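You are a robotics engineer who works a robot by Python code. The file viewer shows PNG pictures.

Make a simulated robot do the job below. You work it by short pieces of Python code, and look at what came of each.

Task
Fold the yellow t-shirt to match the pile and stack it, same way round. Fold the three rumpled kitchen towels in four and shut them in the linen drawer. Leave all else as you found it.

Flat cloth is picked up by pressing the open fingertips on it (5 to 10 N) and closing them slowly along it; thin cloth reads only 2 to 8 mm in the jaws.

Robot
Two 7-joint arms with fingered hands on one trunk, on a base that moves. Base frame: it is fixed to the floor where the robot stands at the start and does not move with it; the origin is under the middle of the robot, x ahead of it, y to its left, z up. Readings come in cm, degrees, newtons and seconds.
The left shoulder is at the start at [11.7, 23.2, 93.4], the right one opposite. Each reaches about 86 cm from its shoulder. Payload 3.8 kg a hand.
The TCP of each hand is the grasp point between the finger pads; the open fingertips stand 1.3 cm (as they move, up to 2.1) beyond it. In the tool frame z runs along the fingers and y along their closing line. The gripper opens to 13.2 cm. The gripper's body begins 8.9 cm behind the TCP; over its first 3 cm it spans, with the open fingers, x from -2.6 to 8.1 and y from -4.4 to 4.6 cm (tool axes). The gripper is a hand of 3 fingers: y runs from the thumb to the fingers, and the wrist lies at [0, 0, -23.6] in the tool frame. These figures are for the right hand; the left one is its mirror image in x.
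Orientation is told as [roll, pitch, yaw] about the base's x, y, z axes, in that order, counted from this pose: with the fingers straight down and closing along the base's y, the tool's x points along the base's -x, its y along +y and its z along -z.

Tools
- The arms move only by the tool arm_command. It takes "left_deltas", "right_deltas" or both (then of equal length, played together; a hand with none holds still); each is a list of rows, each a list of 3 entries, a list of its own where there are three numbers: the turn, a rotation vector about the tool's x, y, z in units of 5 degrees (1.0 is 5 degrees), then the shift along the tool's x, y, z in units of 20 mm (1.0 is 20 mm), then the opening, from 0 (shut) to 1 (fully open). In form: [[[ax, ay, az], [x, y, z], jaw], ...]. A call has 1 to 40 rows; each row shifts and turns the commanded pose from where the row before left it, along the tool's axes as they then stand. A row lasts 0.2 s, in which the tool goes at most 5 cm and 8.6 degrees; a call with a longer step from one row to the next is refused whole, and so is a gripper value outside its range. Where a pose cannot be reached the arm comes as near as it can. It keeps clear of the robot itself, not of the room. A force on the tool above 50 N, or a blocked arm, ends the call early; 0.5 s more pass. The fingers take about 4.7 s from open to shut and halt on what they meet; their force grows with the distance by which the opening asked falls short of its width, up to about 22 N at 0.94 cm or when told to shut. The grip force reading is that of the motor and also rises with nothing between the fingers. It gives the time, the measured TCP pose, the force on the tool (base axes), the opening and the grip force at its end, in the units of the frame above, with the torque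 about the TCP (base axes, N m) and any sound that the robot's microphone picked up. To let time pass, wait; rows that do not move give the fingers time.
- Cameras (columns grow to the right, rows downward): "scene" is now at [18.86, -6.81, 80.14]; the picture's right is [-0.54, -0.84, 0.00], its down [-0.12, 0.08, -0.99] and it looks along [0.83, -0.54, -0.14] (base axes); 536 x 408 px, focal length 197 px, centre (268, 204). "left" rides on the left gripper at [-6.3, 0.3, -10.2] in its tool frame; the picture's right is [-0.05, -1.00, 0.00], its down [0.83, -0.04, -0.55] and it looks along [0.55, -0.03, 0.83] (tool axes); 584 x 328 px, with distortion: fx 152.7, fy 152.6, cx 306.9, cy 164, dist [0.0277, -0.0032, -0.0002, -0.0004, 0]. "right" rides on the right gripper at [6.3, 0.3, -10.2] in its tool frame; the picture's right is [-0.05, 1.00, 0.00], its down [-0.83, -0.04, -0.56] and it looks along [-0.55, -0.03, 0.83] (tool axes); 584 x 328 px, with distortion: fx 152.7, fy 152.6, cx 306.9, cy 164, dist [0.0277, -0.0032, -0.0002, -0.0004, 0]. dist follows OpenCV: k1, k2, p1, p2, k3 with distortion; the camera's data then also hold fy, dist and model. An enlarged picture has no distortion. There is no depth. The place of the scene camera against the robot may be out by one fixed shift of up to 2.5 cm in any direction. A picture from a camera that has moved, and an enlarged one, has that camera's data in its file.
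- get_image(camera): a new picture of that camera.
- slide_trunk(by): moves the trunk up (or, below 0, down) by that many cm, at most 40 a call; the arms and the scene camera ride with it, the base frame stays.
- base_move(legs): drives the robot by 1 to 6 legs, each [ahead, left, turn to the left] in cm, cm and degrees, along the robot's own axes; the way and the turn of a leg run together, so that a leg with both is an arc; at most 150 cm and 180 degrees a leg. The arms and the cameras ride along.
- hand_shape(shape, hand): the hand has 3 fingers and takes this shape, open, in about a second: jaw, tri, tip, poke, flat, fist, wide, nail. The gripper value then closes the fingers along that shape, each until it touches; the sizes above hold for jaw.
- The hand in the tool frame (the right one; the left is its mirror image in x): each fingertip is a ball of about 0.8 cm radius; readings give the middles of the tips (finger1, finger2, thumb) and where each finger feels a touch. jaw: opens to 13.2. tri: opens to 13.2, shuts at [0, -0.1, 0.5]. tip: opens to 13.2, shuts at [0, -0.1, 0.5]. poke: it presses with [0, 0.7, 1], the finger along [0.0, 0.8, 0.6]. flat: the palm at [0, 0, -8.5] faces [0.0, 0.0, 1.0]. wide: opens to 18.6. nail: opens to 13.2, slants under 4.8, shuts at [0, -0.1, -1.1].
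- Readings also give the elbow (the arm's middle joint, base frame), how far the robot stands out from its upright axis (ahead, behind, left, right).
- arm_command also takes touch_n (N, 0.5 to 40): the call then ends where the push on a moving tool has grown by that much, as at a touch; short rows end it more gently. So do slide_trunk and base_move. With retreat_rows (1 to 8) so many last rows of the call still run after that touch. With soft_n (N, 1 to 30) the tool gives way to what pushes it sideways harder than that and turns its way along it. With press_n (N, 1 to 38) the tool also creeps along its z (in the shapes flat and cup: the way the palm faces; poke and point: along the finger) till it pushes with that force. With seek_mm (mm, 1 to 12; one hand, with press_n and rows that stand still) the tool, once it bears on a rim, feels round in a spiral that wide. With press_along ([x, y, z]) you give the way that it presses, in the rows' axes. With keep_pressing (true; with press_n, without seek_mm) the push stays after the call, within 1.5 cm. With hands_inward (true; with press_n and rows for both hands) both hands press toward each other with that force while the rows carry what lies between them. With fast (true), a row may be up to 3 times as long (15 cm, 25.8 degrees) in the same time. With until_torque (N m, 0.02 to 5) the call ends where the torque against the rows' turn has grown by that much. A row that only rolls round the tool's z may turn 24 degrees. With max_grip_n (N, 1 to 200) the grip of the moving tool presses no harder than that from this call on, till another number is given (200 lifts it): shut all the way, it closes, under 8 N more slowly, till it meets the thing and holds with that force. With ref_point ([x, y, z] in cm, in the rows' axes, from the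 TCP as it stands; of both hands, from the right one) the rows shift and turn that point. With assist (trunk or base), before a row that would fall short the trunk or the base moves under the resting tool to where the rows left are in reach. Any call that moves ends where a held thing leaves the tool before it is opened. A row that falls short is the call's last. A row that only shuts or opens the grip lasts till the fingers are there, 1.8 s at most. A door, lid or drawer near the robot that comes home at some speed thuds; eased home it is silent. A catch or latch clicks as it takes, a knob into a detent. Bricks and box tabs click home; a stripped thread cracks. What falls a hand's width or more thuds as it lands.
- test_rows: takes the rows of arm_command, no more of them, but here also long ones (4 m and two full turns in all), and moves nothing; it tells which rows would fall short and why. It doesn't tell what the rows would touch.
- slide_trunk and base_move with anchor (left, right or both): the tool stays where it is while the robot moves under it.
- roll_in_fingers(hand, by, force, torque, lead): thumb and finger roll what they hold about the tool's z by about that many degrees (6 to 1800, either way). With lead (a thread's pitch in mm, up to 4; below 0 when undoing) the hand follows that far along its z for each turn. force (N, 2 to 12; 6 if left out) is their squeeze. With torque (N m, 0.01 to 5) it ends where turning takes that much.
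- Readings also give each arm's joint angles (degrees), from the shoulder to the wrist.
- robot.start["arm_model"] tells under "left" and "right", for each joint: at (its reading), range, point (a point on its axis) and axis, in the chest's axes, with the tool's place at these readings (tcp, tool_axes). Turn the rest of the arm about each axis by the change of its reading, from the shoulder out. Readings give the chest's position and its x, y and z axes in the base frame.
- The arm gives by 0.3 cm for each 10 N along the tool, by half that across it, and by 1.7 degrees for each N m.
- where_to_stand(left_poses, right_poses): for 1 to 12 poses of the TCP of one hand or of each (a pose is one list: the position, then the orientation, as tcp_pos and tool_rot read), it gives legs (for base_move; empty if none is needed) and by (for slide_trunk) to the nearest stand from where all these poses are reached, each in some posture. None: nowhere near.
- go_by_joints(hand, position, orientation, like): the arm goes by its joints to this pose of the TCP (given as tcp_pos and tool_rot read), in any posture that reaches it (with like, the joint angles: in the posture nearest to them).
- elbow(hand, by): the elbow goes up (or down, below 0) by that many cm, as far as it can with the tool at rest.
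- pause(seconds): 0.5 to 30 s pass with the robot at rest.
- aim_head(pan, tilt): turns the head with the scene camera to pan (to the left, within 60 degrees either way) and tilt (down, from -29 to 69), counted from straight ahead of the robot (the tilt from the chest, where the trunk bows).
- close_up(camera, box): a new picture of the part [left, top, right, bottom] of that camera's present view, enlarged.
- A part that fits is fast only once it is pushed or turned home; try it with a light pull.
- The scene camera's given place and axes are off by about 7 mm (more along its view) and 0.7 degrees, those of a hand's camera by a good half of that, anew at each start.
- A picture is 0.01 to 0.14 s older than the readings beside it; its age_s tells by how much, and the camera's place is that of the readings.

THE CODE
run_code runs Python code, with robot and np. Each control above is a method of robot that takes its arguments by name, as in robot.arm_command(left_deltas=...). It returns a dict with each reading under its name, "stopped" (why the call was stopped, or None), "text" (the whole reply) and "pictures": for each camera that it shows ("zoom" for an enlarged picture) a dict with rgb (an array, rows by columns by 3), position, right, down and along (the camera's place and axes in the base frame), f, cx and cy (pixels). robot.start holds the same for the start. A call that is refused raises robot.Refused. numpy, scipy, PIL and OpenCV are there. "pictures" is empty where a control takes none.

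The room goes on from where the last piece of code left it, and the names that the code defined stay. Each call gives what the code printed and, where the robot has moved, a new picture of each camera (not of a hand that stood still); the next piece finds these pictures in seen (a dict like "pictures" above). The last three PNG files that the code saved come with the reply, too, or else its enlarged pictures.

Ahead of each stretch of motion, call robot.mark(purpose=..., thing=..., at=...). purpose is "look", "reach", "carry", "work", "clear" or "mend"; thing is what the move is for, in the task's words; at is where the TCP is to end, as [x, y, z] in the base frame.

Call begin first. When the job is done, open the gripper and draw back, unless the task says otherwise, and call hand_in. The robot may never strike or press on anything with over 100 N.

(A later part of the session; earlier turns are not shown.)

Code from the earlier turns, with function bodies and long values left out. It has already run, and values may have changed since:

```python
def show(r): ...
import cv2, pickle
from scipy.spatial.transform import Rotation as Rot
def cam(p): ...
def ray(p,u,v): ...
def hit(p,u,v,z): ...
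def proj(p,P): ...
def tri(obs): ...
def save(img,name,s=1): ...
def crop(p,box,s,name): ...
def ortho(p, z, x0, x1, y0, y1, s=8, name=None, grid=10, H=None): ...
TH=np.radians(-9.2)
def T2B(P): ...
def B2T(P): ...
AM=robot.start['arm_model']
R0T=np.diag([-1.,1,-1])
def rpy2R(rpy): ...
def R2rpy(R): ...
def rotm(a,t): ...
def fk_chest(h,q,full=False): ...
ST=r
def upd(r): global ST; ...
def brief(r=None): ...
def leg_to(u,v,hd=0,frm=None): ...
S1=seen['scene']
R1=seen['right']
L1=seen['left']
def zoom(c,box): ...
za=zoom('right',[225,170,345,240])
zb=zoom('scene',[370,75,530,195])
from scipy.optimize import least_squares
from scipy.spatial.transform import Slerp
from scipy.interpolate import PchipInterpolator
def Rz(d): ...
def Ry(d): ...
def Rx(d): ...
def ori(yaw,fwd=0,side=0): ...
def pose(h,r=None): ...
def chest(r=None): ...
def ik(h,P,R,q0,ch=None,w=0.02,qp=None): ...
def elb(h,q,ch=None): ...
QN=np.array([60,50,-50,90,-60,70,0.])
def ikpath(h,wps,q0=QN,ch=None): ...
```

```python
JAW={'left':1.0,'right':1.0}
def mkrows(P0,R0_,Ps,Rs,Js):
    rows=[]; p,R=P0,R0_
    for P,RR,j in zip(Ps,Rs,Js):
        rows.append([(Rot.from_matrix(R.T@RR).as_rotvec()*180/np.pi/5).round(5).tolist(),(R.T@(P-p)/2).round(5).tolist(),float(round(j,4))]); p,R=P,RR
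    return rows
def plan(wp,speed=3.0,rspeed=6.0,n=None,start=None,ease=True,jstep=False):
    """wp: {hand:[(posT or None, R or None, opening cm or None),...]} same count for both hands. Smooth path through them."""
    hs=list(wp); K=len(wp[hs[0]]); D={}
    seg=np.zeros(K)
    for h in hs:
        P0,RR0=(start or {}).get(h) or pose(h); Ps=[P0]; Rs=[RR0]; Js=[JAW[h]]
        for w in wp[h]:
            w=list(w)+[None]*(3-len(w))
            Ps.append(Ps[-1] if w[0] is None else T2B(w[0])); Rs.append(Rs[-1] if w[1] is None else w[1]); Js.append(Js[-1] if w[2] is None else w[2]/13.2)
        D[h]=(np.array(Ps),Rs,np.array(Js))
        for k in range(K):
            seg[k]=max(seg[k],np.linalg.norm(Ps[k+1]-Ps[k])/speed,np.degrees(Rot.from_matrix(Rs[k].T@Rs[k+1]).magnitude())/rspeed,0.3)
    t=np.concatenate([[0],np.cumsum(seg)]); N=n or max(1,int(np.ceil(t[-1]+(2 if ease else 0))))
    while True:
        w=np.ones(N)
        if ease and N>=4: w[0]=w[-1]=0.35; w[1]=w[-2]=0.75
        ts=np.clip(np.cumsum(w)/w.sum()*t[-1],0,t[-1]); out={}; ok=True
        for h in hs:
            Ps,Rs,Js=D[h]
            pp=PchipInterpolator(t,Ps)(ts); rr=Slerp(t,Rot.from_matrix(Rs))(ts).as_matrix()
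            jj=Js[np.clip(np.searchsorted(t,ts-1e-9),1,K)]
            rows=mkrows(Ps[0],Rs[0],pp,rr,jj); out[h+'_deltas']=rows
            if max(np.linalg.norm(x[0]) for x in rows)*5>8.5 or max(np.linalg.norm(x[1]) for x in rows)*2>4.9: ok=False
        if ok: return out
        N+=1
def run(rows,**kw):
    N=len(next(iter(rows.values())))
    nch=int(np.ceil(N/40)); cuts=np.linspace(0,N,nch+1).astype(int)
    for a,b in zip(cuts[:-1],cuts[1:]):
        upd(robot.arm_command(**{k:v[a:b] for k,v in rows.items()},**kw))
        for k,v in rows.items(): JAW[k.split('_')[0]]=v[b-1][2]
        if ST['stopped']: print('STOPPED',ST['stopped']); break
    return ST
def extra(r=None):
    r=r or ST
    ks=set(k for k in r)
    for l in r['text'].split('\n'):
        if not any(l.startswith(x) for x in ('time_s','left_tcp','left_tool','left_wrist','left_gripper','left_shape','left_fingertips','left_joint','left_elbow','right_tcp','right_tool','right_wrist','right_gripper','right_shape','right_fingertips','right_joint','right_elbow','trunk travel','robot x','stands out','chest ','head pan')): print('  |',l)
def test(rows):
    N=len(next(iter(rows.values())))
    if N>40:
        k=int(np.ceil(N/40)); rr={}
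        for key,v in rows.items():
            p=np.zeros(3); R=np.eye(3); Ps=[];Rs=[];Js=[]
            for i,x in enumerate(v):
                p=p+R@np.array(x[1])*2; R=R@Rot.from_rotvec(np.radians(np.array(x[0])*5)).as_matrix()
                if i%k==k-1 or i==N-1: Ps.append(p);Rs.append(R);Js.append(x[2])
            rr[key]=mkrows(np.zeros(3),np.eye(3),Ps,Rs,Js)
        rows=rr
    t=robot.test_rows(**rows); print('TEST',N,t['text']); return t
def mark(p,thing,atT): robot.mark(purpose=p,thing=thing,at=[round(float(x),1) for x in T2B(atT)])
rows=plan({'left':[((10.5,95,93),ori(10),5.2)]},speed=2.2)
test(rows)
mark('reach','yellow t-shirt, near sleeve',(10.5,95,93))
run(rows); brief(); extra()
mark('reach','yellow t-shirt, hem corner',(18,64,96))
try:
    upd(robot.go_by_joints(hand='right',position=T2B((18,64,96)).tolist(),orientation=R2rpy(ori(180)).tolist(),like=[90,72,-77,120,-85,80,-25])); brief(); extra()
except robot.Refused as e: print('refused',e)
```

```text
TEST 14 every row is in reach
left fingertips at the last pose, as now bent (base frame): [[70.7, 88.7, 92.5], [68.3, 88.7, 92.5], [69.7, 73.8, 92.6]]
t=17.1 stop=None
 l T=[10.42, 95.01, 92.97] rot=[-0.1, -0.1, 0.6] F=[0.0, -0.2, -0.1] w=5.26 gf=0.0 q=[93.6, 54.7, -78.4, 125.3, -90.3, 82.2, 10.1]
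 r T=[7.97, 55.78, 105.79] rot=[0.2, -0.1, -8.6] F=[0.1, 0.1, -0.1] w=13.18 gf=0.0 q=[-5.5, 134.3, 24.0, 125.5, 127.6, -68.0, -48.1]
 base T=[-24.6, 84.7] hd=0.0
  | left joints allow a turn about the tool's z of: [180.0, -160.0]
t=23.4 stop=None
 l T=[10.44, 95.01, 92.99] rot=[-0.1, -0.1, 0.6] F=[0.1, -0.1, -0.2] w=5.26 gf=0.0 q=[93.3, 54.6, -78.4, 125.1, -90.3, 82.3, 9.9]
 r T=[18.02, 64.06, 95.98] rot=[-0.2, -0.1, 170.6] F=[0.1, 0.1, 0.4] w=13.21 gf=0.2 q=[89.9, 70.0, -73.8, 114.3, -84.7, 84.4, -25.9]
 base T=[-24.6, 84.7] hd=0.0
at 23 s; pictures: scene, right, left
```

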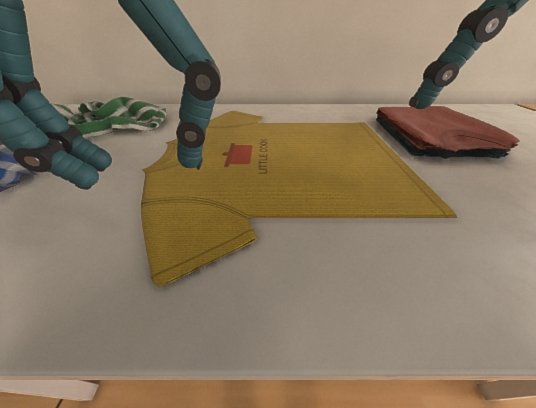

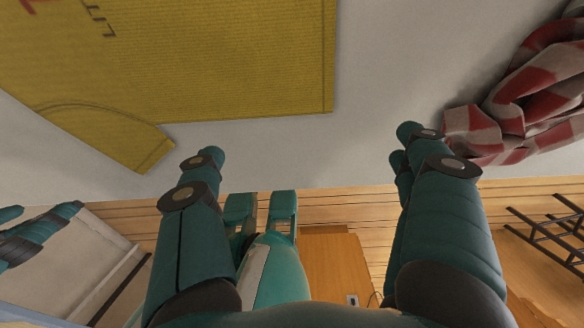

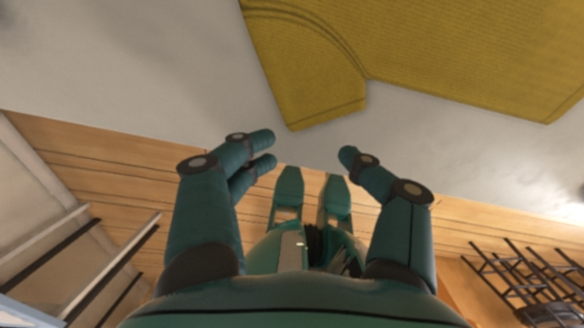

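```python
S2=seen['scene']; R2=seen['right']; L2=seen['left']; ST2=ST
print(ST['left_fingertips'])
def ycont(p):
    im=p['rgb'].astype(float); im=cv2.GaussianBlur(im,(0,0),0.6)
    y=(im[...,1]-im[...,2])/(im[...,1]+im[...,2]+10)
    up=cv2.resize(y,None,fx=4,fy=4,interpolation=cv2.INTER_CUBIC)
    m=(up>0.22).astype(np.uint8)
    return m
FE={ 'A':[(S1,'s',457,216.5),(R1,'r',326,131),(L1,'l',395,104),(R2,'r',333,112),(L2,'l',547,123)],
     'B':[(S1,'s',157,286),(R1,'r',528,72),(L1,'l',261,131),(R2,'r',140,176),(L2,'l',294,131)],
     'C':[(S1,'s',256,238),(R1,'r',453,113),(L1,'l',293,113),(R2,'r',175,142),(L2,'l',366,109)],
     'D':[(S1,'s',248,217),(R1,'r',453,125),(L1,'l',289,99),(R2,'r',158,123),(L2,'l',366,78)]}
for k,o in FE.items():
    print(k,[B2T(hit(p,u,v,80.9))[:2].round(1).tolist() for p,c,u,v in o], B2T(tri([(p,u,v) for p,c,u,v in o[1:]])[0]))
def tips(h,r=None):
    r=r or ST; P,R=pose(h,r); return P+np.array(r[h+'_fingertips'])@R.T
print('tips in scene',proj(S2,tips('left')),proj(S2,tips('right')))
print('tips in left',proj(L2,tips('left')),'in right',proj(R2,tips('right')), proj(R2,tips('left')))
tiles=[]
for k,o in FE.items():
    row=[]
    for p,c,u,v in o:
        M=np.array([[6,0,72-6*u],[0,6,72-6*v]],float)
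        t=cv2.warpAffine(p['rgb'],M,(144,144),flags=cv2.INTER_CUBIC); cv2.drawMarker(t,(72,72),(255,0,0),cv2.MARKER_CROSS,12,1); row.append(t)
    tiles.append(np.hstack(row))
save(np.vstack(tiles),'a.png')
zs=zoom('scene',[50,110,230,245])
```

```text
[[-1.18, 3.38, 0.52], [1.15, 3.43, 0.49], [0.04, -3.55, 0.42]]
A [[16.8, 58.4], [15.6, 60.1], [17.2, 59.9], [17.2, 59.9], [16.5, 61.1]] [16.64 59.75 79.89]
B [[6.7, 96.5], [5.7, 98.1], [8.0, 96.2], [6.2, 99.0], [7.5, 96.4]] [ 7.13 96.64 81.69]
C [[13.0, 86.5], [12.8, 88.0], [13.7, 86.8], [13.3, 87.9], [12.9, 87.1]] [13.22 87.27 81.31]
D [[16.6, 87.8], [15.6, 89.3], [17.2, 87.8], [16.8, 88.8], [16.4, 88.7]] [16.47 88.65 80.85]
tips in scene [[100.32 167.85]
 [ 84.62 184.64]
 [186.97 166.95]] [[548.67  99.94]
 [577.33 107.53]
 [407.96 100.43]]
tips in left [[263.78 138.99]
 [266.04 164.57]
 [351.09 157.47]] in right [[404.59 135.91]
 [395.71 163.58]
 [212.75 159.47]] [[ 30.43 203.37]
 [ 51.3  215.41]
 [ 86.52 201.73]]
at 23 s; pictures: a.png
```

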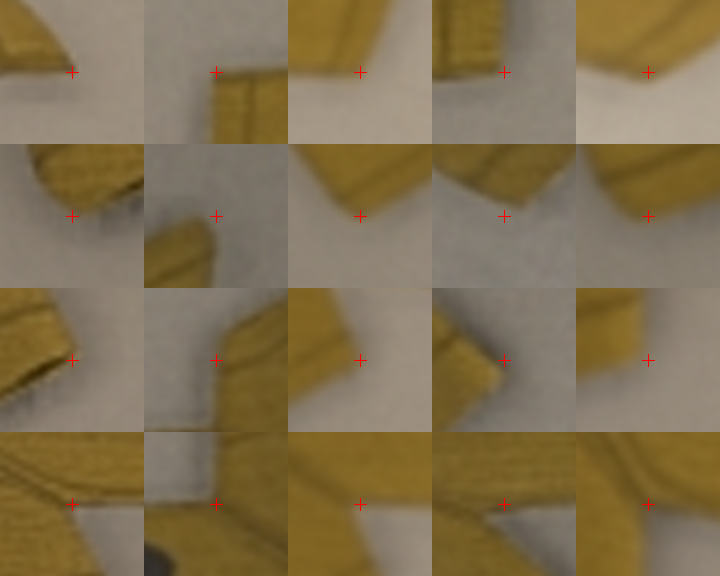

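```python
mark('reach','yellow t-shirt, near sleeve and hem corner',(18.7,64.2,84.3))
rows=plan({'left':[((14.2,96.4,84.3),ori(22),5.2)],'right':[((18.7,64.2,84.3),ori(180),5.2)]},n=14)
run(rows); brief(); extra(); print(ST['right_fingertips'])
```

```text
t=26.5 stop=None
 l T=[14.16, 96.44, 84.31] rot=[0.1, 0.2, 13.0] F=[-0.1, -0.2, 0.1] w=5.26 gf=0.0 q=[85.3, 51.8, -84.3, 115.0, -99.9, 75.9, 14.4]
 r T=[18.73, 64.14, 84.23] rot=[0.1, -0.1, 170.9] F=[0.0, 0.2, -0.1] w=5.15 gf=0.0 q=[80.4, 63.5, -80.9, 109.3, -97.3, 74.3, -25.8]
 base T=[-24.6, 84.7] hd=0.0
  | left joints allow a turn about the tool's z of: [180.0, -160.0]
  | right joints allow a turn about the tool's z of: [200.0, -140.0]
[[1.24, 3.28, 0.55], [-1.23, 3.28, 0.48], [-0.07, -3.58, 0.34]]
at 27 s; pictures: scene, right, left
```

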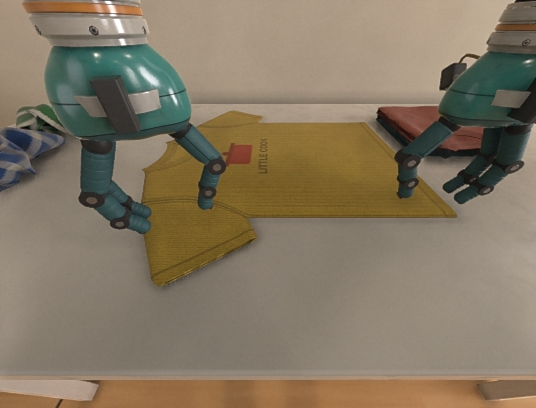

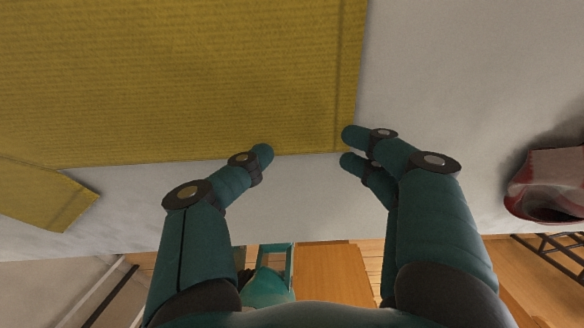

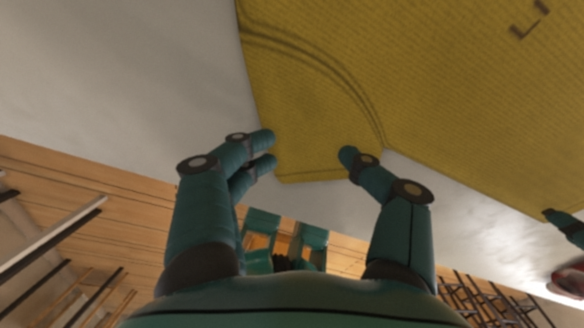

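```python
S3=seen['scene']; R3=seen['right']; L3=seen['left']; ST3=ST
print('A',B2T(tri([(R2,332.5,112.5),(R3,353,151)])[0]),'D',B2T(tri([(R2,155,125),(R3,60,169)])[0]),B2T(tri([(L2,366,78),(L3,384,149)])[0]),'B',B2T(tri([(L2,294,131),(L3,281,184)])[0]))
for z in (80.5,81,81.5): print(z,B2T(hit(R3,353,151,z)),B2T(hit(L3,281,184,z)),B2T(hit(L3,384,149,z)))
def landing(h,p,z=81.2,name=None,box=(200,90,420,230),s=3):
    t=tips(h).copy(); t[:,2]=z; uv=proj(p,t)
    im=cv2.resize(p['rgb'][box[1]:box[3],box[0]:box[2]],None,fx=s,fy=s,interpolation=cv2.INTER_CUBIC)
    for u,v in uv: cv2.circle(im,(int((u+.5-box[0])*s),int((v+.5-box[1])*s)),5,(255,0,0),1)
    if name: save(im,name)
    return im
save(np.hstack([landing('left',L3,s=2),landing('right',R3,s=2)]),'a.png')
print(proj(S3,tips('left')),proj(S3,tips('right')))
```

```text
A [17.38 59.83 81.3 ] D [16.58 89.51 80.94] [16.33 88.52 80.15] B [ 7.16 96.57 80.26]
80.5 [17.03 59.38 80.5 ] [ 7.3  96.78 80.5 ] [16.34 88.83 80.5 ]
81 [17.32 59.54 81.  ] [ 7.75 96.87 81.  ] [16.47 89.2  81.  ]
81.5 [17.61 59.7  81.5 ] [ 8.19 96.95 81.5 ] [16.59 89.57 81.5 ]
[[143.97 216.38]
 [142.15 229.99]
 [203.61 207.53]] [[436.37 187.54]
 [448.35 198.3 ]
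 [393.44 192.12]]
at 27 s; pictures: a.png
```

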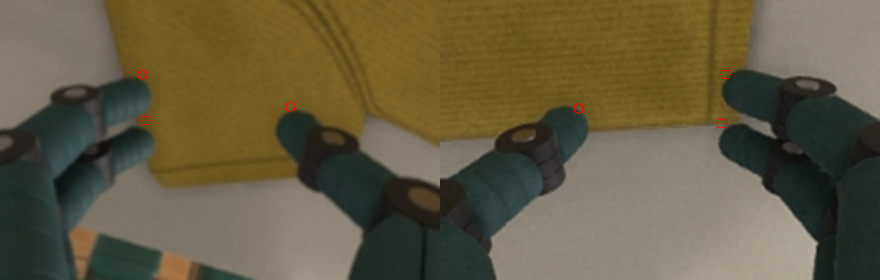

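```python
def still(hs,n,jaw=None):
    return {h+'_deltas':[[[0,0,0],[0,0,0],JAW[h] if jaw is None else jaw/13.2] for _ in range(n)] for h in hs}
def cat(*rs):
    return {k:sum((r[k] for r in rs),[]) for k in rs[0]}
B=('left','right')
mark('reach','yellow t-shirt, near sleeve and hem corner',(19.2,64.2,82.2))
rows=plan({'left':[((14.3,96.1,83.2),ori(22))],'right':[((19.2,64.2,83.2),ori(180))]},n=3)
run(cat(rows,still(B,7)),press_n=7); brief(); extra(); print(ST['left_fingertips'],ST['right_fingertips'])
```

```text
t=29.0 stop=None
 l T=[14.32, 96.03, 81.46] rot=[0.0, -0.3, 13.0] F=[0.0, 0.6, 9.3] w=5.11 gf=0.1 q=[82.8, 49.4, -85.9, 112.6, -103.7, 74.1, 14.7]
 r T=[19.2, 64.2, 82.13] rot=[0.0, 0.5, 170.9] F=[-0.9, -0.7, 7.4] w=5.22 gf=0.2 q=[78.5, 61.8, -81.7, 107.1, -99.7, 72.3, -26.2]
 base T=[-24.6, 84.7] hd=0.0
  | left_mean force: [-0.16, 0.09, 4.27]
  | right_mean force: [-0.86, -0.19, 6.21]
  | left joints allow a turn about the tool's z of: [190.0, -160.0]
  | right joints allow a turn about the tool's z of: [200.0, -140.0]
[[-1.18, 3.38, 0.52], [1.15, 3.43, 0.49], [0.02, -3.38, 0.33]] [[1.25, 3.42, 0.56], [-1.2, 3.42, 0.52], [-0.07, -3.58, 0.34]]
at 29 s; pictures: scene, right, left
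```

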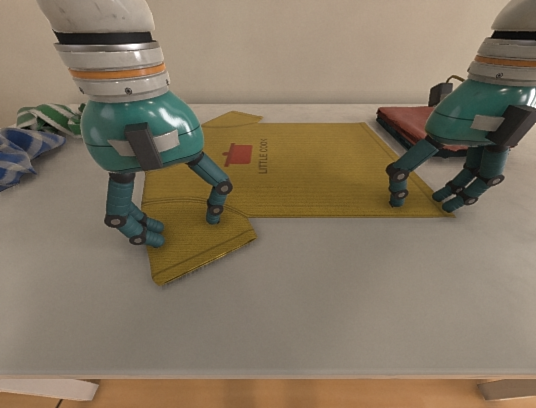

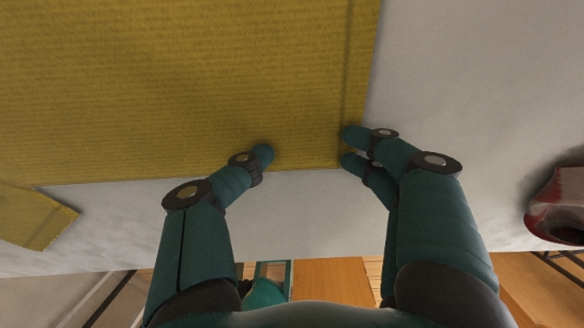

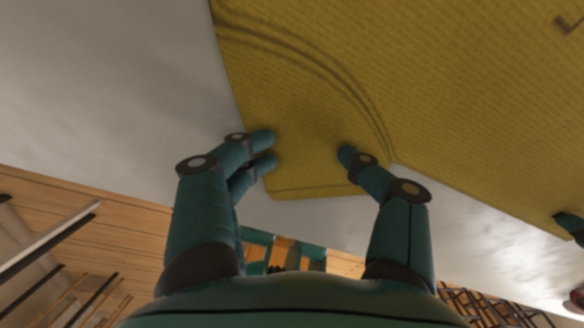

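```python
def closing(hs,w0,step=0.55,hold=2):
    ws=list(np.arange(w0-step,1.0,-step))+[0]*(1+hold)
    return {h+'_deltas':[[[0,0,0],[0,0,0],float(w/13.2)] for w in ws] for h in hs}
run(closing(B,5.2),press_n=7); brief(); extra(); print(ST['left_fingertips'],ST['right_fingertips'])
```

```text
t=33.6 stop=None
 l T=[14.39, 96.03, 81.16] rot=[-0.2, -0.3, 13.0] F=[-0.2, -0.5, 6.4] w=0.90 gf=21.9 q=[82.5, 49.3, -85.9, 112.3, -104.1, 73.8, 14.6]
 r T=[19.29, 64.18, 81.88] rot=[0.1, 0.5, 170.8] F=[-0.5, 0.3, 5.2] w=1.01 gf=22.4 q=[78.2, 61.6, -81.7, 106.9, -100.1, 72.2, -26.2]
 base T=[-24.6, 84.7] hd=0.0
  | left_mean force: [-0.07, -0.77, 6.08]
  | right_mean force: [-0.24, 0.85, 6.19]
  | left joints allow a turn about the tool's z of: [190.0, -160.0]
  | right joints allow a turn about the tool's z of: [200.0, -140.0]
[[-1.16, 0.69, 0.2], [1.2, 0.87, 0.2], [-0.01, -0.46, 0.12]] [[1.14, 0.6, 0.16], [-1.2, 0.69, 0.24], [-0.08, -0.65, 0.07]]
at 34 s; pictures: scene, right, left
```

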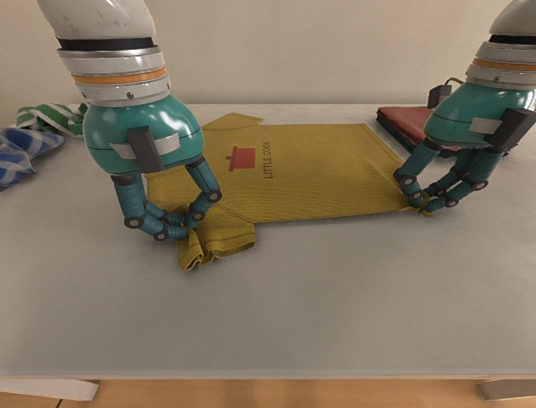

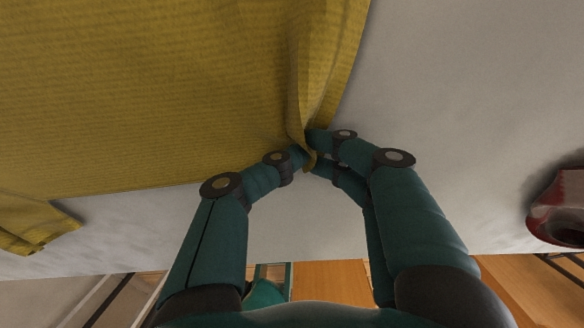

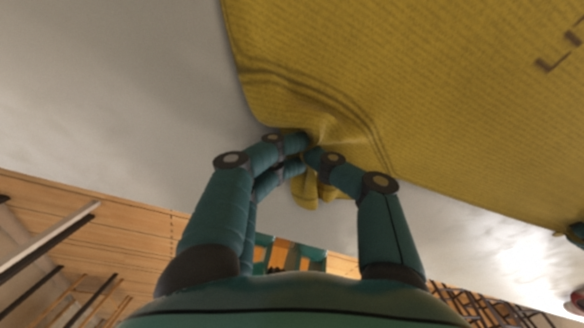

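```python
full=plan({'right':[((17.5,64.4,90),ori(180)),((13,64.6,104),ori(180,8,5)),((7,64.6,124),ori(180,20,12))],
           'left':[((14,95.8,91),ori(20)),((12,95.7,108),ori(12,8,-5)),((7,95.7,129),ori(5,20,-12))]},speed=2.5)
test(full)
mark('work','turn the yellow t-shirt over',(13,64.6,104))
rows=plan({'right':[((17.5,64.4,90),ori(180)),((13,64.6,104),ori(180,8,5))],
           'left':[((14,95.8,91),ori(20)),((12,95.7,108),ori(12,8,-5))]},speed=2.5)
run(rows); brief(); extra()
```

```text
TEST 22 every row is in reach
left fingertips at the last pose, as now bent (base frame): [[67.7, 83.1, 128.8], [65.4, 83.3, 128.0], [66.4, 82.0, 128.8]]
right fingertips at the last pose, as now bent (base frame): [[62.6, 51.0, 123.9], [60.4, 51.4, 123.0], [61.6, 52.5, 123.8]]
t=37.2 stop=None
 l T=[12.05, 95.71, 107.73] rot=[-6.1, -6.6, 2.8] F=[0.1, -0.2, -0.7] w=0.50 gf=22.2 q=[105.5, 64.2, -65.2, 125.7, -75.8, 88.7, 8.1]
 r T=[12.98, 64.57, 103.75] rot=[-5.1, 7.8, 170.8] F=[0.2, 0.1, -0.2] w=0.90 gf=21.8 q=[94.8, 82.0, -65.5, 130.5, -78.9, 83.0, -19.1]
 base T=[-24.6, 84.7] hd=0.0
  | left joints allow a turn about the tool's z of: [180.0, -170.0]
  | right joints allow a turn about the tool's z of: [190.0, -150.0]
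at 37 s; pictures: scene, right, left
```

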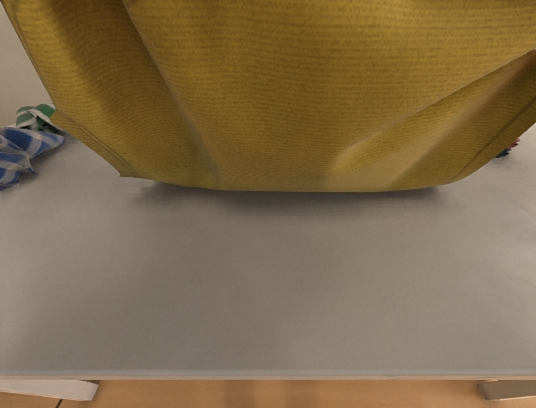

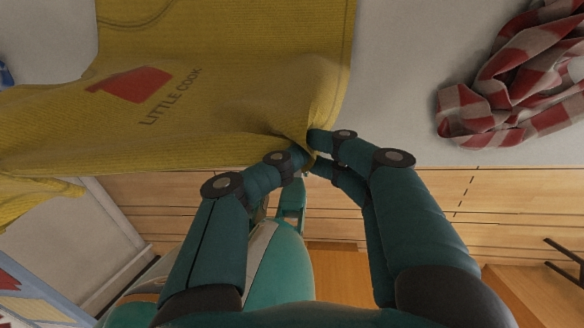

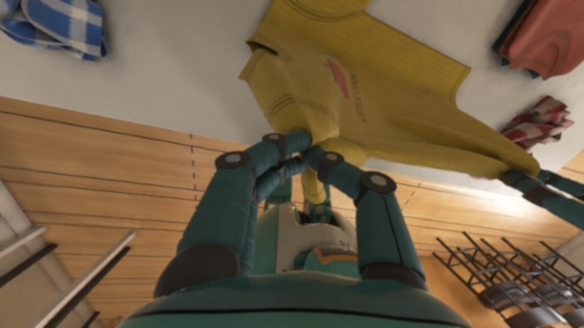

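```python
mark('work','turn the yellow t-shirt over',(6.5,64.6,124.5))
rows=plan({'right':[((6.5,64.6,124.5),ori(180,20,12))],'left':[((6.5,95.7,129.5),ori(5,20,-12))]},speed=2.3)
run(rows); brief(); extra()
```

```text
t=40.0 stop=None
 l T=[6.44, 95.81, 129.53] rot=[-14.5, -18.5, -1.7] F=[0.0, -0.3, -0.5] w=0.50 gf=22.1 q=[126.0, 69.4, -48.1, 116.5, -58.0, 101.6, 3.3]
 r T=[6.61, 64.67, 124.52] rot=[-12.3, 19.9, 168.5] F=[0.0, 0.3, -0.5] w=0.90 gf=22.1 q=[115.4, 91.4, -47.2, 127.0, -55.6, 96.0, -16.6]
 base T=[-24.5, 84.7] hd=0.0
  | left joints allow a turn about the tool's z of: [180.0, -180.0]
  | right joints allow a turn about the tool's z of: [190.0, -160.0]
at 40 s; pictures: scene, right, left
```

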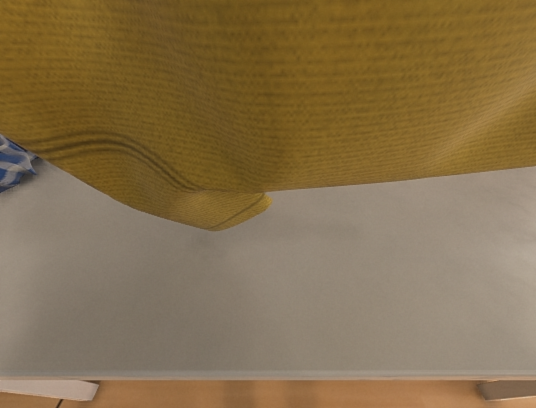

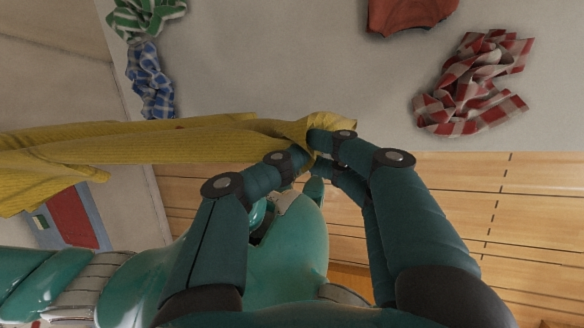

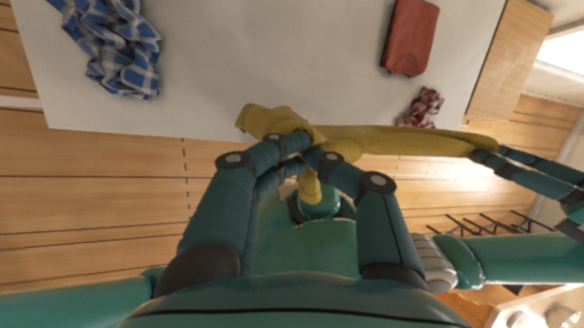

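```python
S4=seen['scene']; R4=seen['right']; L4=seen['left']
za=zoom('right',[130,75,370,210]); zb=zoom('left',[220,80,440,204])
for uv in [(214,231),(271,203),(265,192),(530,167)]:
    P=[hit(S4,*uv,z) for z in (81,83,85,87,89,91,93)]
    print(uv,[B2T(p).round(1).tolist() for p in P]); print('   in right',proj(za,P).round(0).tolist()); print('   in left',proj(zb,P).round(0).tolist())
```

```text
(214, 231) [[14.2, 92.1, 81.0], [12.5, 91.4, 83.0], [10.8, 90.7, 85.0], [9.2, 90.0, 87.0], [7.5, 89.3, 89.0], [5.8, 88.6, 91.0], [4.1, 87.8, 93.0]]
   in right [[310.0, 89.0], [309.0, 100.0], [307.0, 111.0], [306.0, 123.0], [304.0, 136.0], [302.0, 150.0], [300.0, 165.0]]
   in left [[175.0, 75.0], [181.0, 87.0], [188.0, 100.0], [195.0, 114.0], [202.0, 129.0], [210.0, 144.0], [218.0, 160.0]]
(271, 203) [[19.8, 84.6, 81.0], [17.5, 84.6, 83.0], [15.3, 84.6, 85.0], [13.0, 84.7, 87.0], [10.8, 84.7, 89.0], [8.6, 84.8, 91.0], [6.3, 84.8, 93.0]]
   in right [[354.0, 47.0], [349.0, 62.0], [344.0, 77.0], [339.0, 93.0], [333.0, 110.0], [327.0, 128.0], [321.0, 147.0]]
   in left [[231.0, 40.0], [233.0, 55.0], [235.0, 71.0], [237.0, 88.0], [239.0, 105.0], [241.0, 124.0], [244.0, 143.0]]
(265, 192) [[22.5, 85.5, 81.0], [19.9, 85.5, 83.0], [17.4, 85.4, 85.0], [14.9, 85.4, 87.0], [12.4, 85.3, 89.0], [9.9, 85.2, 91.0], [7.4, 85.2, 93.0]]
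   in right [[347.0, 27.0], [343.0, 43.0], [338.0, 60.0], [333.0, 78.0], [328.0, 97.0], [323.0, 117.0], [317.0, 138.0]]
   in left [[227.0, 18.0], [229.0, 35.0], [231.0, 53.0], [234.0, 72.0], [236.0, 91.0], [239.0, 112.0], [242.0, 134.0]]
(530, 167) [[30.3, 34.8, 81.0], [27.0, 39.8, 83.0], [23.7, 44.8, 85.0], [20.4, 49.8, 87.0], [17.1, 54.8, 89.0], [13.8, 59.8, 91.0], [10.5, 64.8, 93.0]]
   in right [[773.0, -82.0], [725.0, -51.0], [677.0, -19.0], [629.0, 12.0], [581.0, 44.0], [533.0, 75.0], [485.0, 107.0]]
   in left [[523.0, 17.0], [505.0, 32.0], [486.0, 47.0], [465.0, 64.0], [443.0, 82.0], [418.0, 102.0], [392.0, 123.0]]
at 42 s; pictures: 033_zoom.png, 034_zoom.png
```

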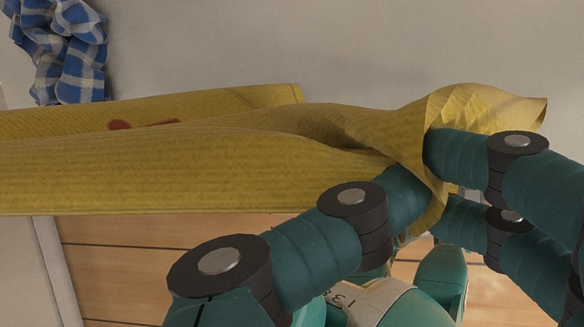

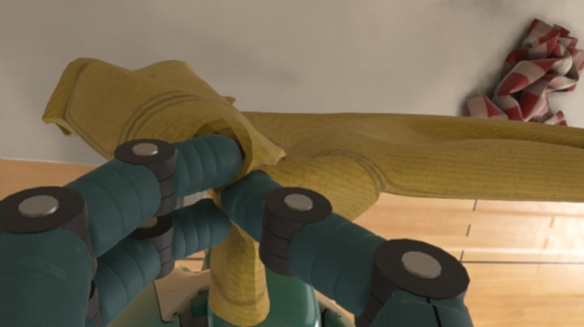

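```python
mark('work','turn the yellow t-shirt over',(5,64.6,127.3))
rows=plan({'right':[((5,64.6,127.3),ori(180,18,12))],'left':[((5,95.7,132.3),ori(5,18,-12))]},n=4)
run(rows); brief()
za=zoom('right',[130,75,370,210])
```

```text
t=43.4 stop=None
 l T=[5.13, 95.71, 132.28] rot=[-13.7, -17.0, -2.1] F=[0.1, -0.2, -0.3] w=0.50 gf=22.5 q=[131.8, 68.2, -49.5, 111.3, -53.9, 104.9, 3.0]
 r T=[5.01, 64.64, 127.27] rot=[-12.2, 17.7, 168.8] F=[0.2, -0.3, -0.7] w=0.90 gf=21.9 q=[121.4, 89.9, -47.8, 122.5, -50.7, 101.0, -15.5]
 base T=[-24.5, 84.7] hd=0.0
at 43 s; pictures: scene, right, left, 036_zoom.png
```

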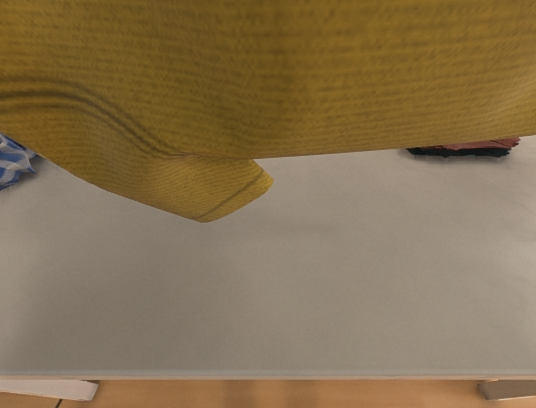

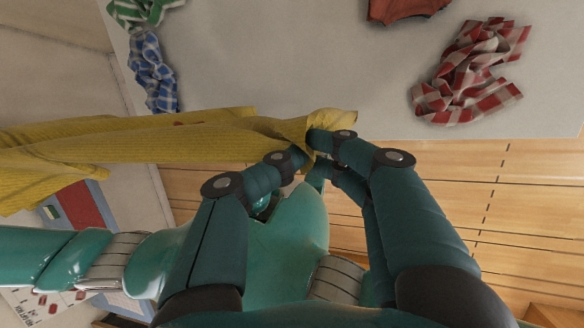

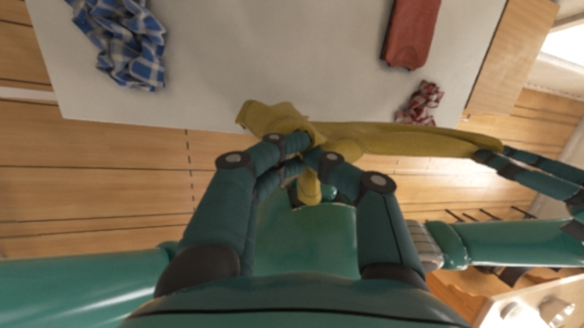

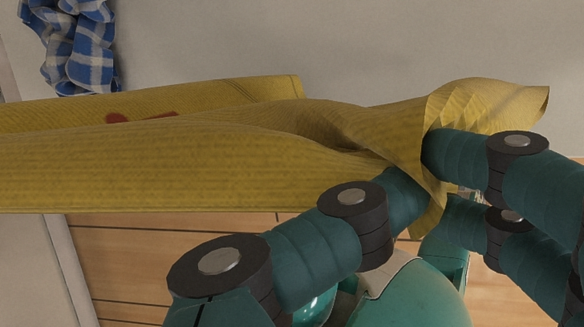

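```python
S5=seen['scene']
d=T2B([5.07,80.2,129.8])-T2B([6.52,80.24,127.03])
S4s=dict(S4); S4s['position']=S4['position']+d
for n,a,b in [('B',(214,231),(204,222)),('C',(271,203),(273,181)),('D',(265,192),(252,159))]:
    X,e=tri([(S4s,*a),(S5,*b)]); print(n,B2T(X),e,proj(za,X))
    X,e=tri([(S5,*b),(za,298,75)]); print('   with hand corner',B2T(X),e)
```

```text
B [ 8.67 90.38 88.59] [0.03, 0.03] [[305.78 103.9 ]]
   with hand corner [12.8  92.86 84.46] [0.59, 0.59]
C [ 6.47 84.73 94.35] [0.01, 0.01] [[324.91 121.01]]
   with hand corner [11.21 86.37 92.67] [2.23, 2.23]
D [ 3.94 85.35 97.25] [0.26, 0.26] [[310.78 143.7 ]]
   with hand corner [11.81 87.17 93.38] [1.03, 1.03]
at 43 s; pictures: none, as the robot has not moved
```

```python
for p,uv in [(R2,(320,228)),(R2,(345,226)),(R2,(520,212)),(L1,(225,205)),(L1,(440,228)),(L1,(130,235)),(R3,(330,243))]:
    print(uv,B2T(hit(p,*uv,0)).round(0))
ortho(L1,0,-200,20,-80,260,s=3,name='a.png',H=T2B,grid=20)
```

```text
(320, 228) [-137.   58.    0.]
(345, 226) [-135.   29.    0.]
(520, 212) [-116. -143.   -0.]
(225, 205) [-121.  174.    0.]
(440, 228) [-150. -100.    0.]
(130, 235) [-186.  315.    0.]
(330, 243) [-148.   46.    0.]
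at 43 s; pictures: a.png
```

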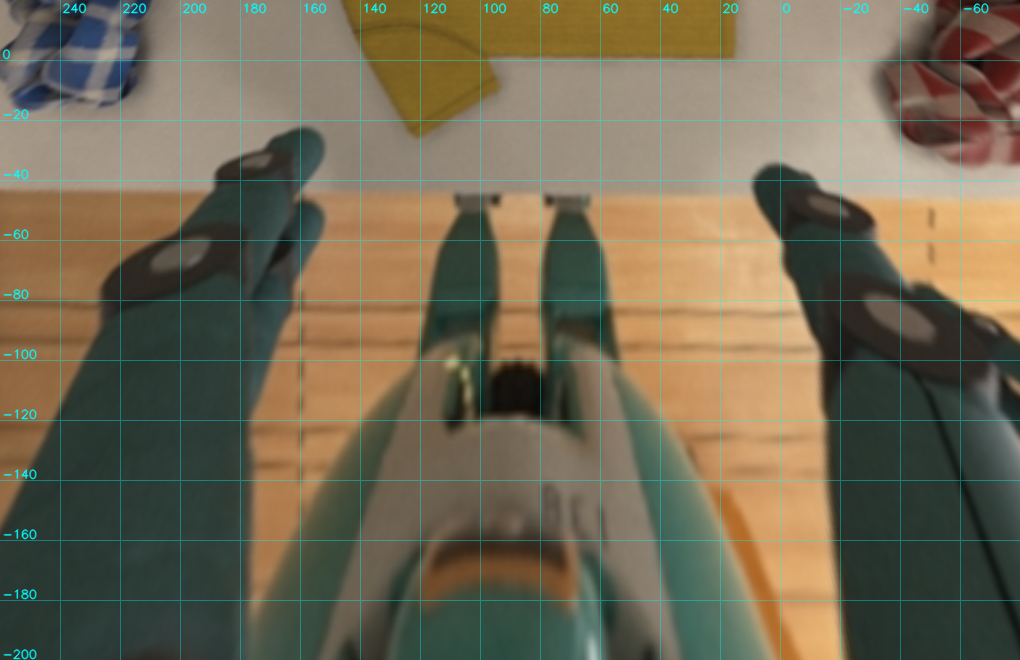

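```python
mark('work','turn the yellow t-shirt over',(-11,64.6,111))
upd(robot.base_move(legs=[[-16,0,0]])); brief()
pr=B2T(ST['right_tcp_pos']); pl=B2T(ST['left_tcp_pos'])
rows=plan({'right':[((pr[0],pr[1],116),ori(180,18,10)),((pr[0]+6,pr[1],110),ori(180,18,8))],'left':[((pl[0],pl[1],121),ori(5,18,-10)),((pl[0]+6,pl[1],115),ori(5,18,-8))]},speed=2.5)
run(rows); brief()
```

```text
t=45.4 stop=None
 l T=[-10.73, 95.69, 132.21] rot=[-13.8, -17.0, -2.0] F=[0.3, -0.4, -0.6] w=0.50 gf=22.2 q=[131.6, 68.2, -49.5, 111.4, -54.0, 104.8, 2.9]
 r T=[-10.78, 64.63, 127.19] rot=[-12.2, 17.6, 168.9] F=[0.4, 0.1, -0.4] w=0.90 gf=22.1 q=[121.2, 89.9, -47.9, 122.6, -50.8, 100.8, -15.7]
 base T=[-40.3, 85.1] hd=0.4
t=47.8 stop=None
 l T=[-4.8, 95.69, 114.97] rot=[-9.6, -17.2, -3.0] F=[-0.2, -0.3, -0.4] w=0.50 gf=22.2 q=[112.3, 68.7, -58.3, 129.6, -73.9, 90.1, 4.4]
 r T=[-4.89, 64.71, 110.0] rot=[-8.4, 18.0, 169.6] F=[0.0, 0.1, -0.5] w=0.90 gf=22.1 q=[100.5, 90.4, -58.9, 138.5, -75.8, 81.1, -15.3]
 base T=[-40.3, 85.1] hd=0.4
at 48 s; pictures: scene, right, left
```

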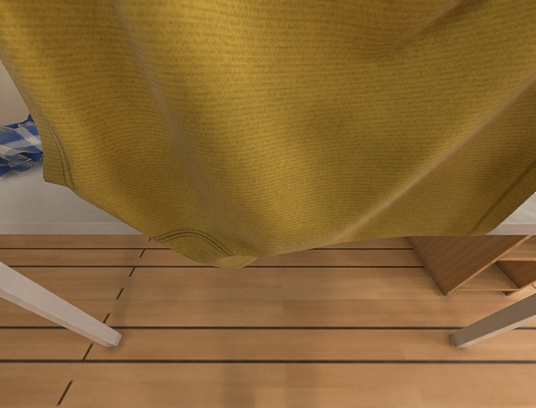

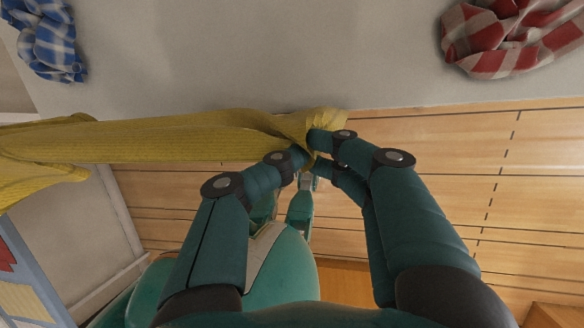

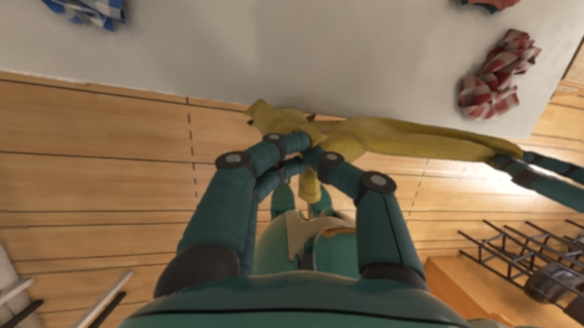

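```python
mark('work','lay the yellow t-shirt face down',(36,65,90))
upd(robot.base_move(legs=[leg_to(-21,85.0)])); brief()
rows=plan({'right':[((25,65,99),ori(180,22,5)),((36,65,90.5),ori(180,28,0))],'left':[((26.5,96.1,103.5),ori(5,22,-5)),((39.5,96.1,94),ori(5,28,0))]},speed=2.0)
test(rows)
run(rows); brief()
```

```text
t=50.0 stop=None
 l T=[14.49, 95.37, 115.05] rot=[-9.7, -17.4, -3.2] F=[-0.2, -0.3, -0.4] w=0.50 gf=21.8 q=[112.4, 68.7, -58.3, 129.7, -73.9, 90.1, 4.5]
 r T=[14.33, 64.35, 110.09] rot=[-8.4, 18.2, 169.3] F=[0.0, 0.3, 0.0] w=0.90 gf=22.1 q=[100.5, 90.5, -58.9, 138.5, -75.9, 81.1, -15.4]
 base T=[-21.0, 84.7] hd=-0.1
TEST 19 every row is in reach
left fingertips at the last pose, as now bent (base frame): [[99.8, 78.2, 94.2], [97.6, 78.5, 93.1], [98.5, 77.2, 93.9]]
right fingertips at the last pose, as now bent (base frame): [[91.1, 46.8, 90.8], [89.1, 47.2, 89.6], [90.2, 48.3, 90.4]]
t=54.3 stop=None
 l T=[39.6, 96.09, 93.94] rot=[-2.7, -27.8, -3.7] F=[-0.3, -0.8, -0.3] w=0.50 gf=22.1 q=[92.4, 48.0, -78.4, 92.2, -115.4, 71.1, -15.5]
 r T=[36.02, 65.0, 90.47] rot=[0.0, 28.1, 170.8] F=[0.4, 0.5, 0.1] w=0.90 gf=22.2 q=[83.1, 61.2, -76.7, 104.4, -120.3, 67.2, -20.9]
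 base T=[-21.0, 84.7] hd=-0.1
at 54 s; pictures: scene, right, left
```

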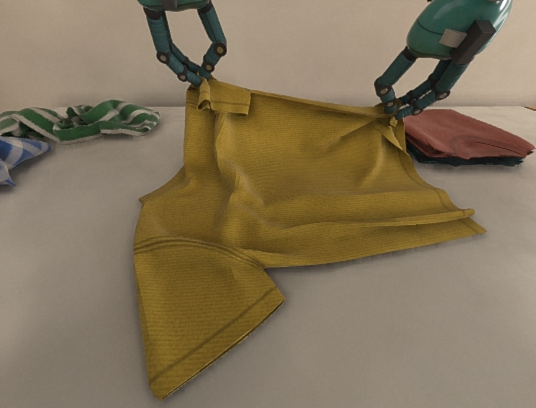

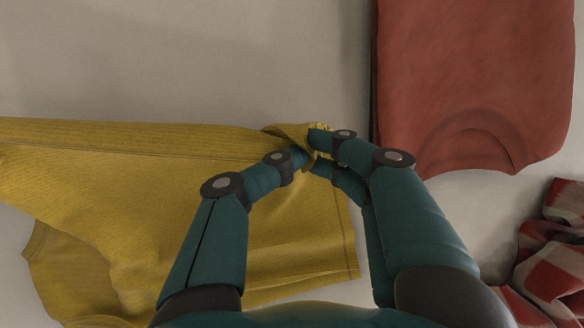

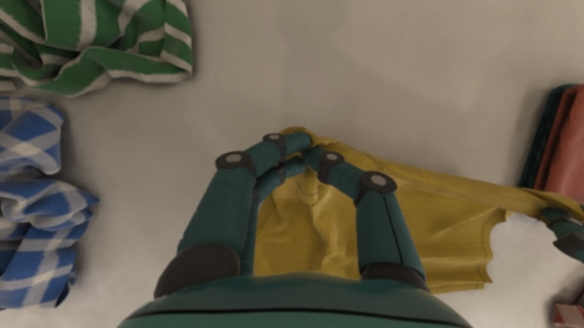

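```python
ZT=80.3
S6=seen['scene']; R6=seen['right']; L6=seen['left']
ortho(S6,80.7,-5,60,45,120,s=9,name='a.png',H=T2B,grid=5)
ortho(R6,80.7,-5,70,25,120,s=8,name='b.png',H=T2B,grid=5)
za=zoom('scene',[250,80,510,278])
```

```text
at 54 s; pictures: a.png, b.png
```

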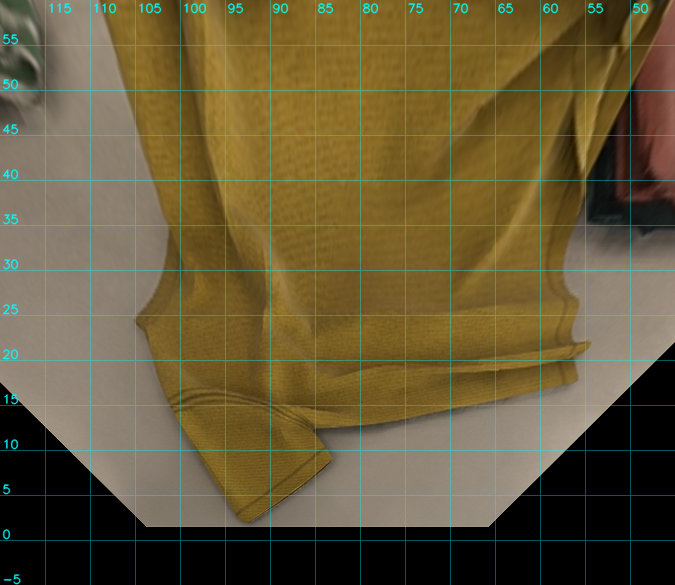

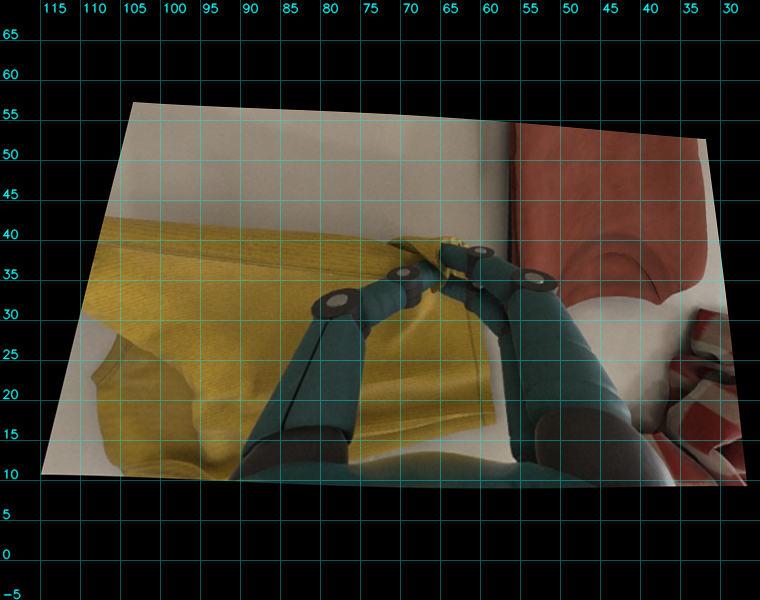

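```python
za=zoom('scene',[340,90,500,250]); zb=zoom('right',[230,100,400,310]); zc=zoom('left',[400,150,584,310])
```

```text
at 54 s; pictures: 046_zoom.png, 047_zoom.png, 048_zoom.png
```

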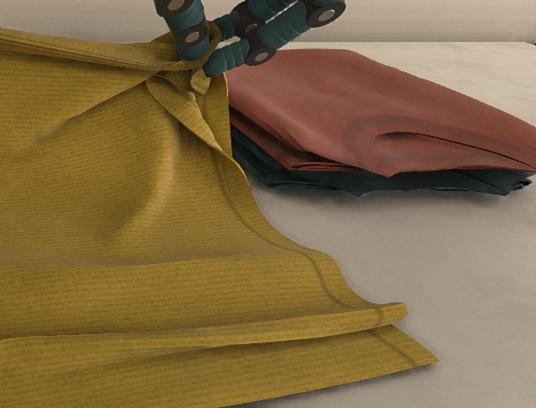

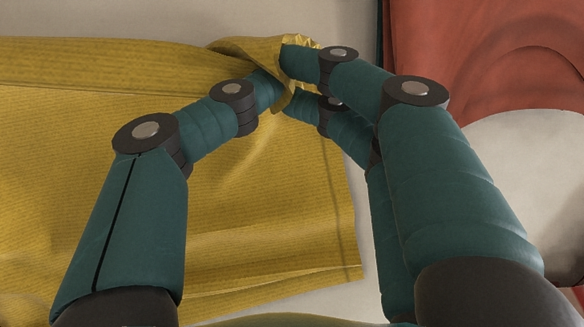

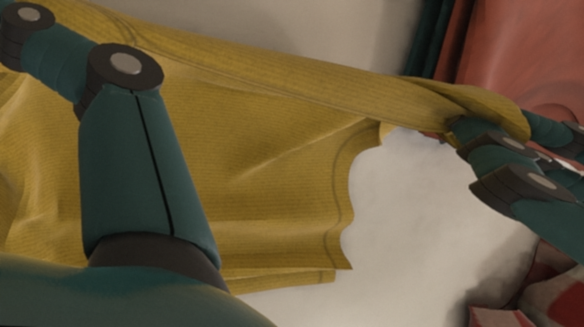

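```python
mark('work','lay the yellow t-shirt face down',(48,67,84.5))
rows=plan({'right':[((43,66.2,87),ori(184,31,0)),((48.5,67.2,84.5),ori(188,34,0))],'left':[((44,97.8,89),ori(10,31,0)),((47.8,99.1,85.5),ori(13,34,0))]},speed=1.6)
test(rows)
run(rows); brief(); extra()
S7=robot.get_image(camera='scene')['pictures']['scene']
ortho(S7,80.7,-5,65,45,120,s=9,name='a.png',H=T2B,grid=5);
```

```text
TEST 11 every row is in reach
left fingertips at the last pose, as now bent (base frame): [[108.2, 80.1, 85.9], [106.2, 80.0, 84.5], [107.2, 78.9, 85.5]]
right fingertips at the last pose, as now bent (base frame): [[103.8, 47.2, 85.0], [101.9, 47.1, 83.6], [102.8, 48.5, 84.3]]
t=57.0 stop=None
 l T=[47.76, 99.14, 85.5] rot=[-8.4, -33.1, 6.5] F=[-0.5, -1.3, 0.0] w=0.50 gf=22.3 q=[84.2, 40.0, -79.9, 70.6, -124.9, 55.8, -15.3]
 r T=[48.52, 67.23, 84.49] rot=[5.6, 33.6, -179.3] F=[-0.1, 1.0, -0.2] w=0.90 gf=22.1 q=[82.4, 41.9, -79.5, 68.5, -123.5, 52.6, -40.7]
 base T=[-21.0, 84.7] hd=-0.1
  | left joints allow a turn about the tool's z of: [170.0, -220.0]
  | right joints allow a turn about the tool's z of: [240.0, -140.0]
at 57 s; pictures: scene, right, left, a.png
```

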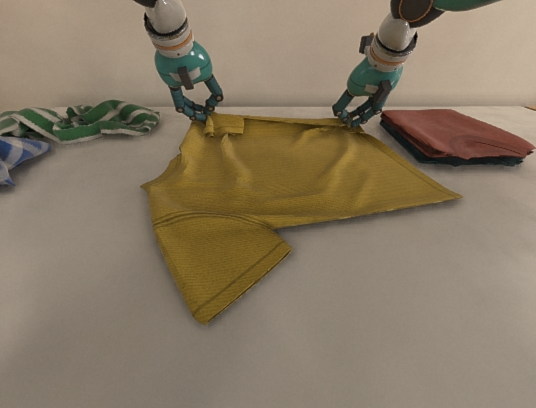

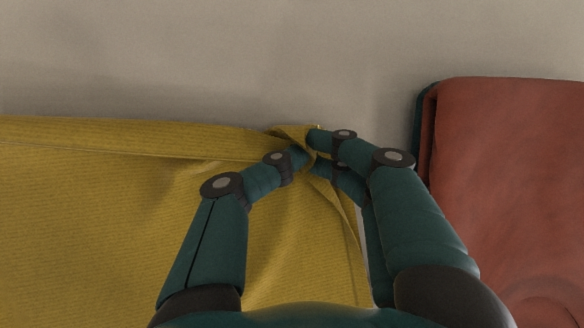

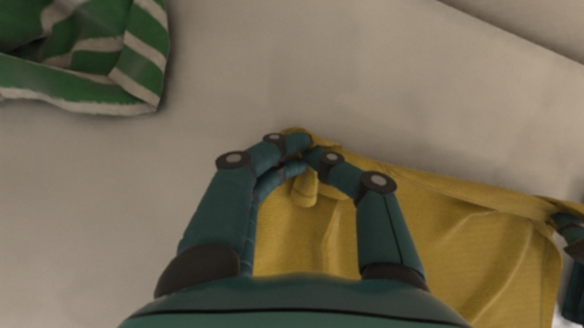

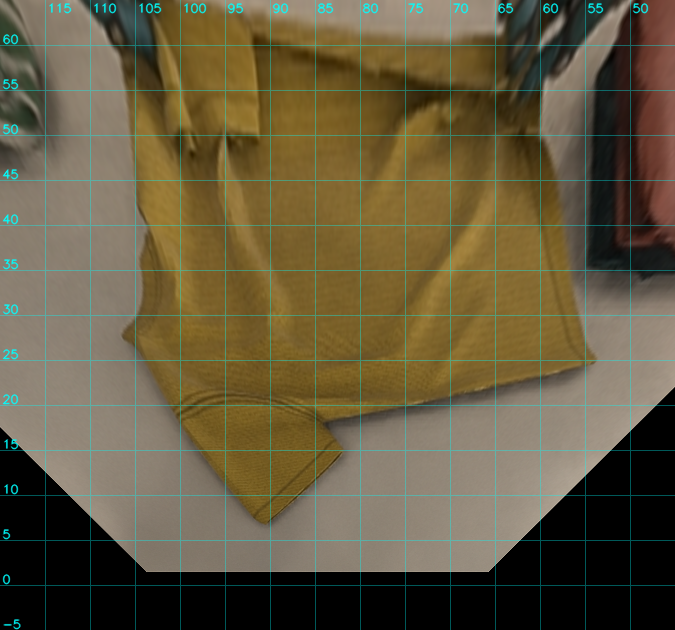

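```python
R7=seen['right']; L7=seen['left']; ST7=ST
def tile(p,u,v,s=5,n=200,marks=()):
    M=np.array([[s,0,n/2-s*u],[0,s,n/2-s*v]],float)
    t=cv2.warpAffine(p['rgb'],M,(n,n),flags=cv2.INTER_CUBIC)
    for a,b in marks: cv2.drawMarker(t,(int(round(n/2+s*(a-u))),int(round(n/2+s*(b-v)))),(255,0,0),cv2.MARKER_CROSS,8,1)
    return t
pk=[(S2,[(100,159),(85,177)]),(S2,[(190,157)]),(S2,[(421,99)]),(S3,[(143,212),(141,226)]),(S3,[(205,202)]),(S3,[(405,192)]),(S3,[(449,186),(461,197)])]
T=[tile(p,*np.mean(m,0),marks=m,s=4) for p,m in pk]+[np.zeros((200,200,3),np.uint8)]
save(np.vstack([np.hstack(T[:4]),np.hstack(T[4:])]),'a.png')
za=zoom('scene',[160,80,250,148]); zb=zoom('scene',[310,80,400,148])
print(proj(za,tips('left')),proj(zb,tips('right')))
```

```text
[[251.05 198.27]
 [254.31 250.56]
 [279.82 215.57]] [[198.29 212.29]
 [212.59 265.06]
 [175.47 241.03]]
at 58 s; pictures: a.png
```

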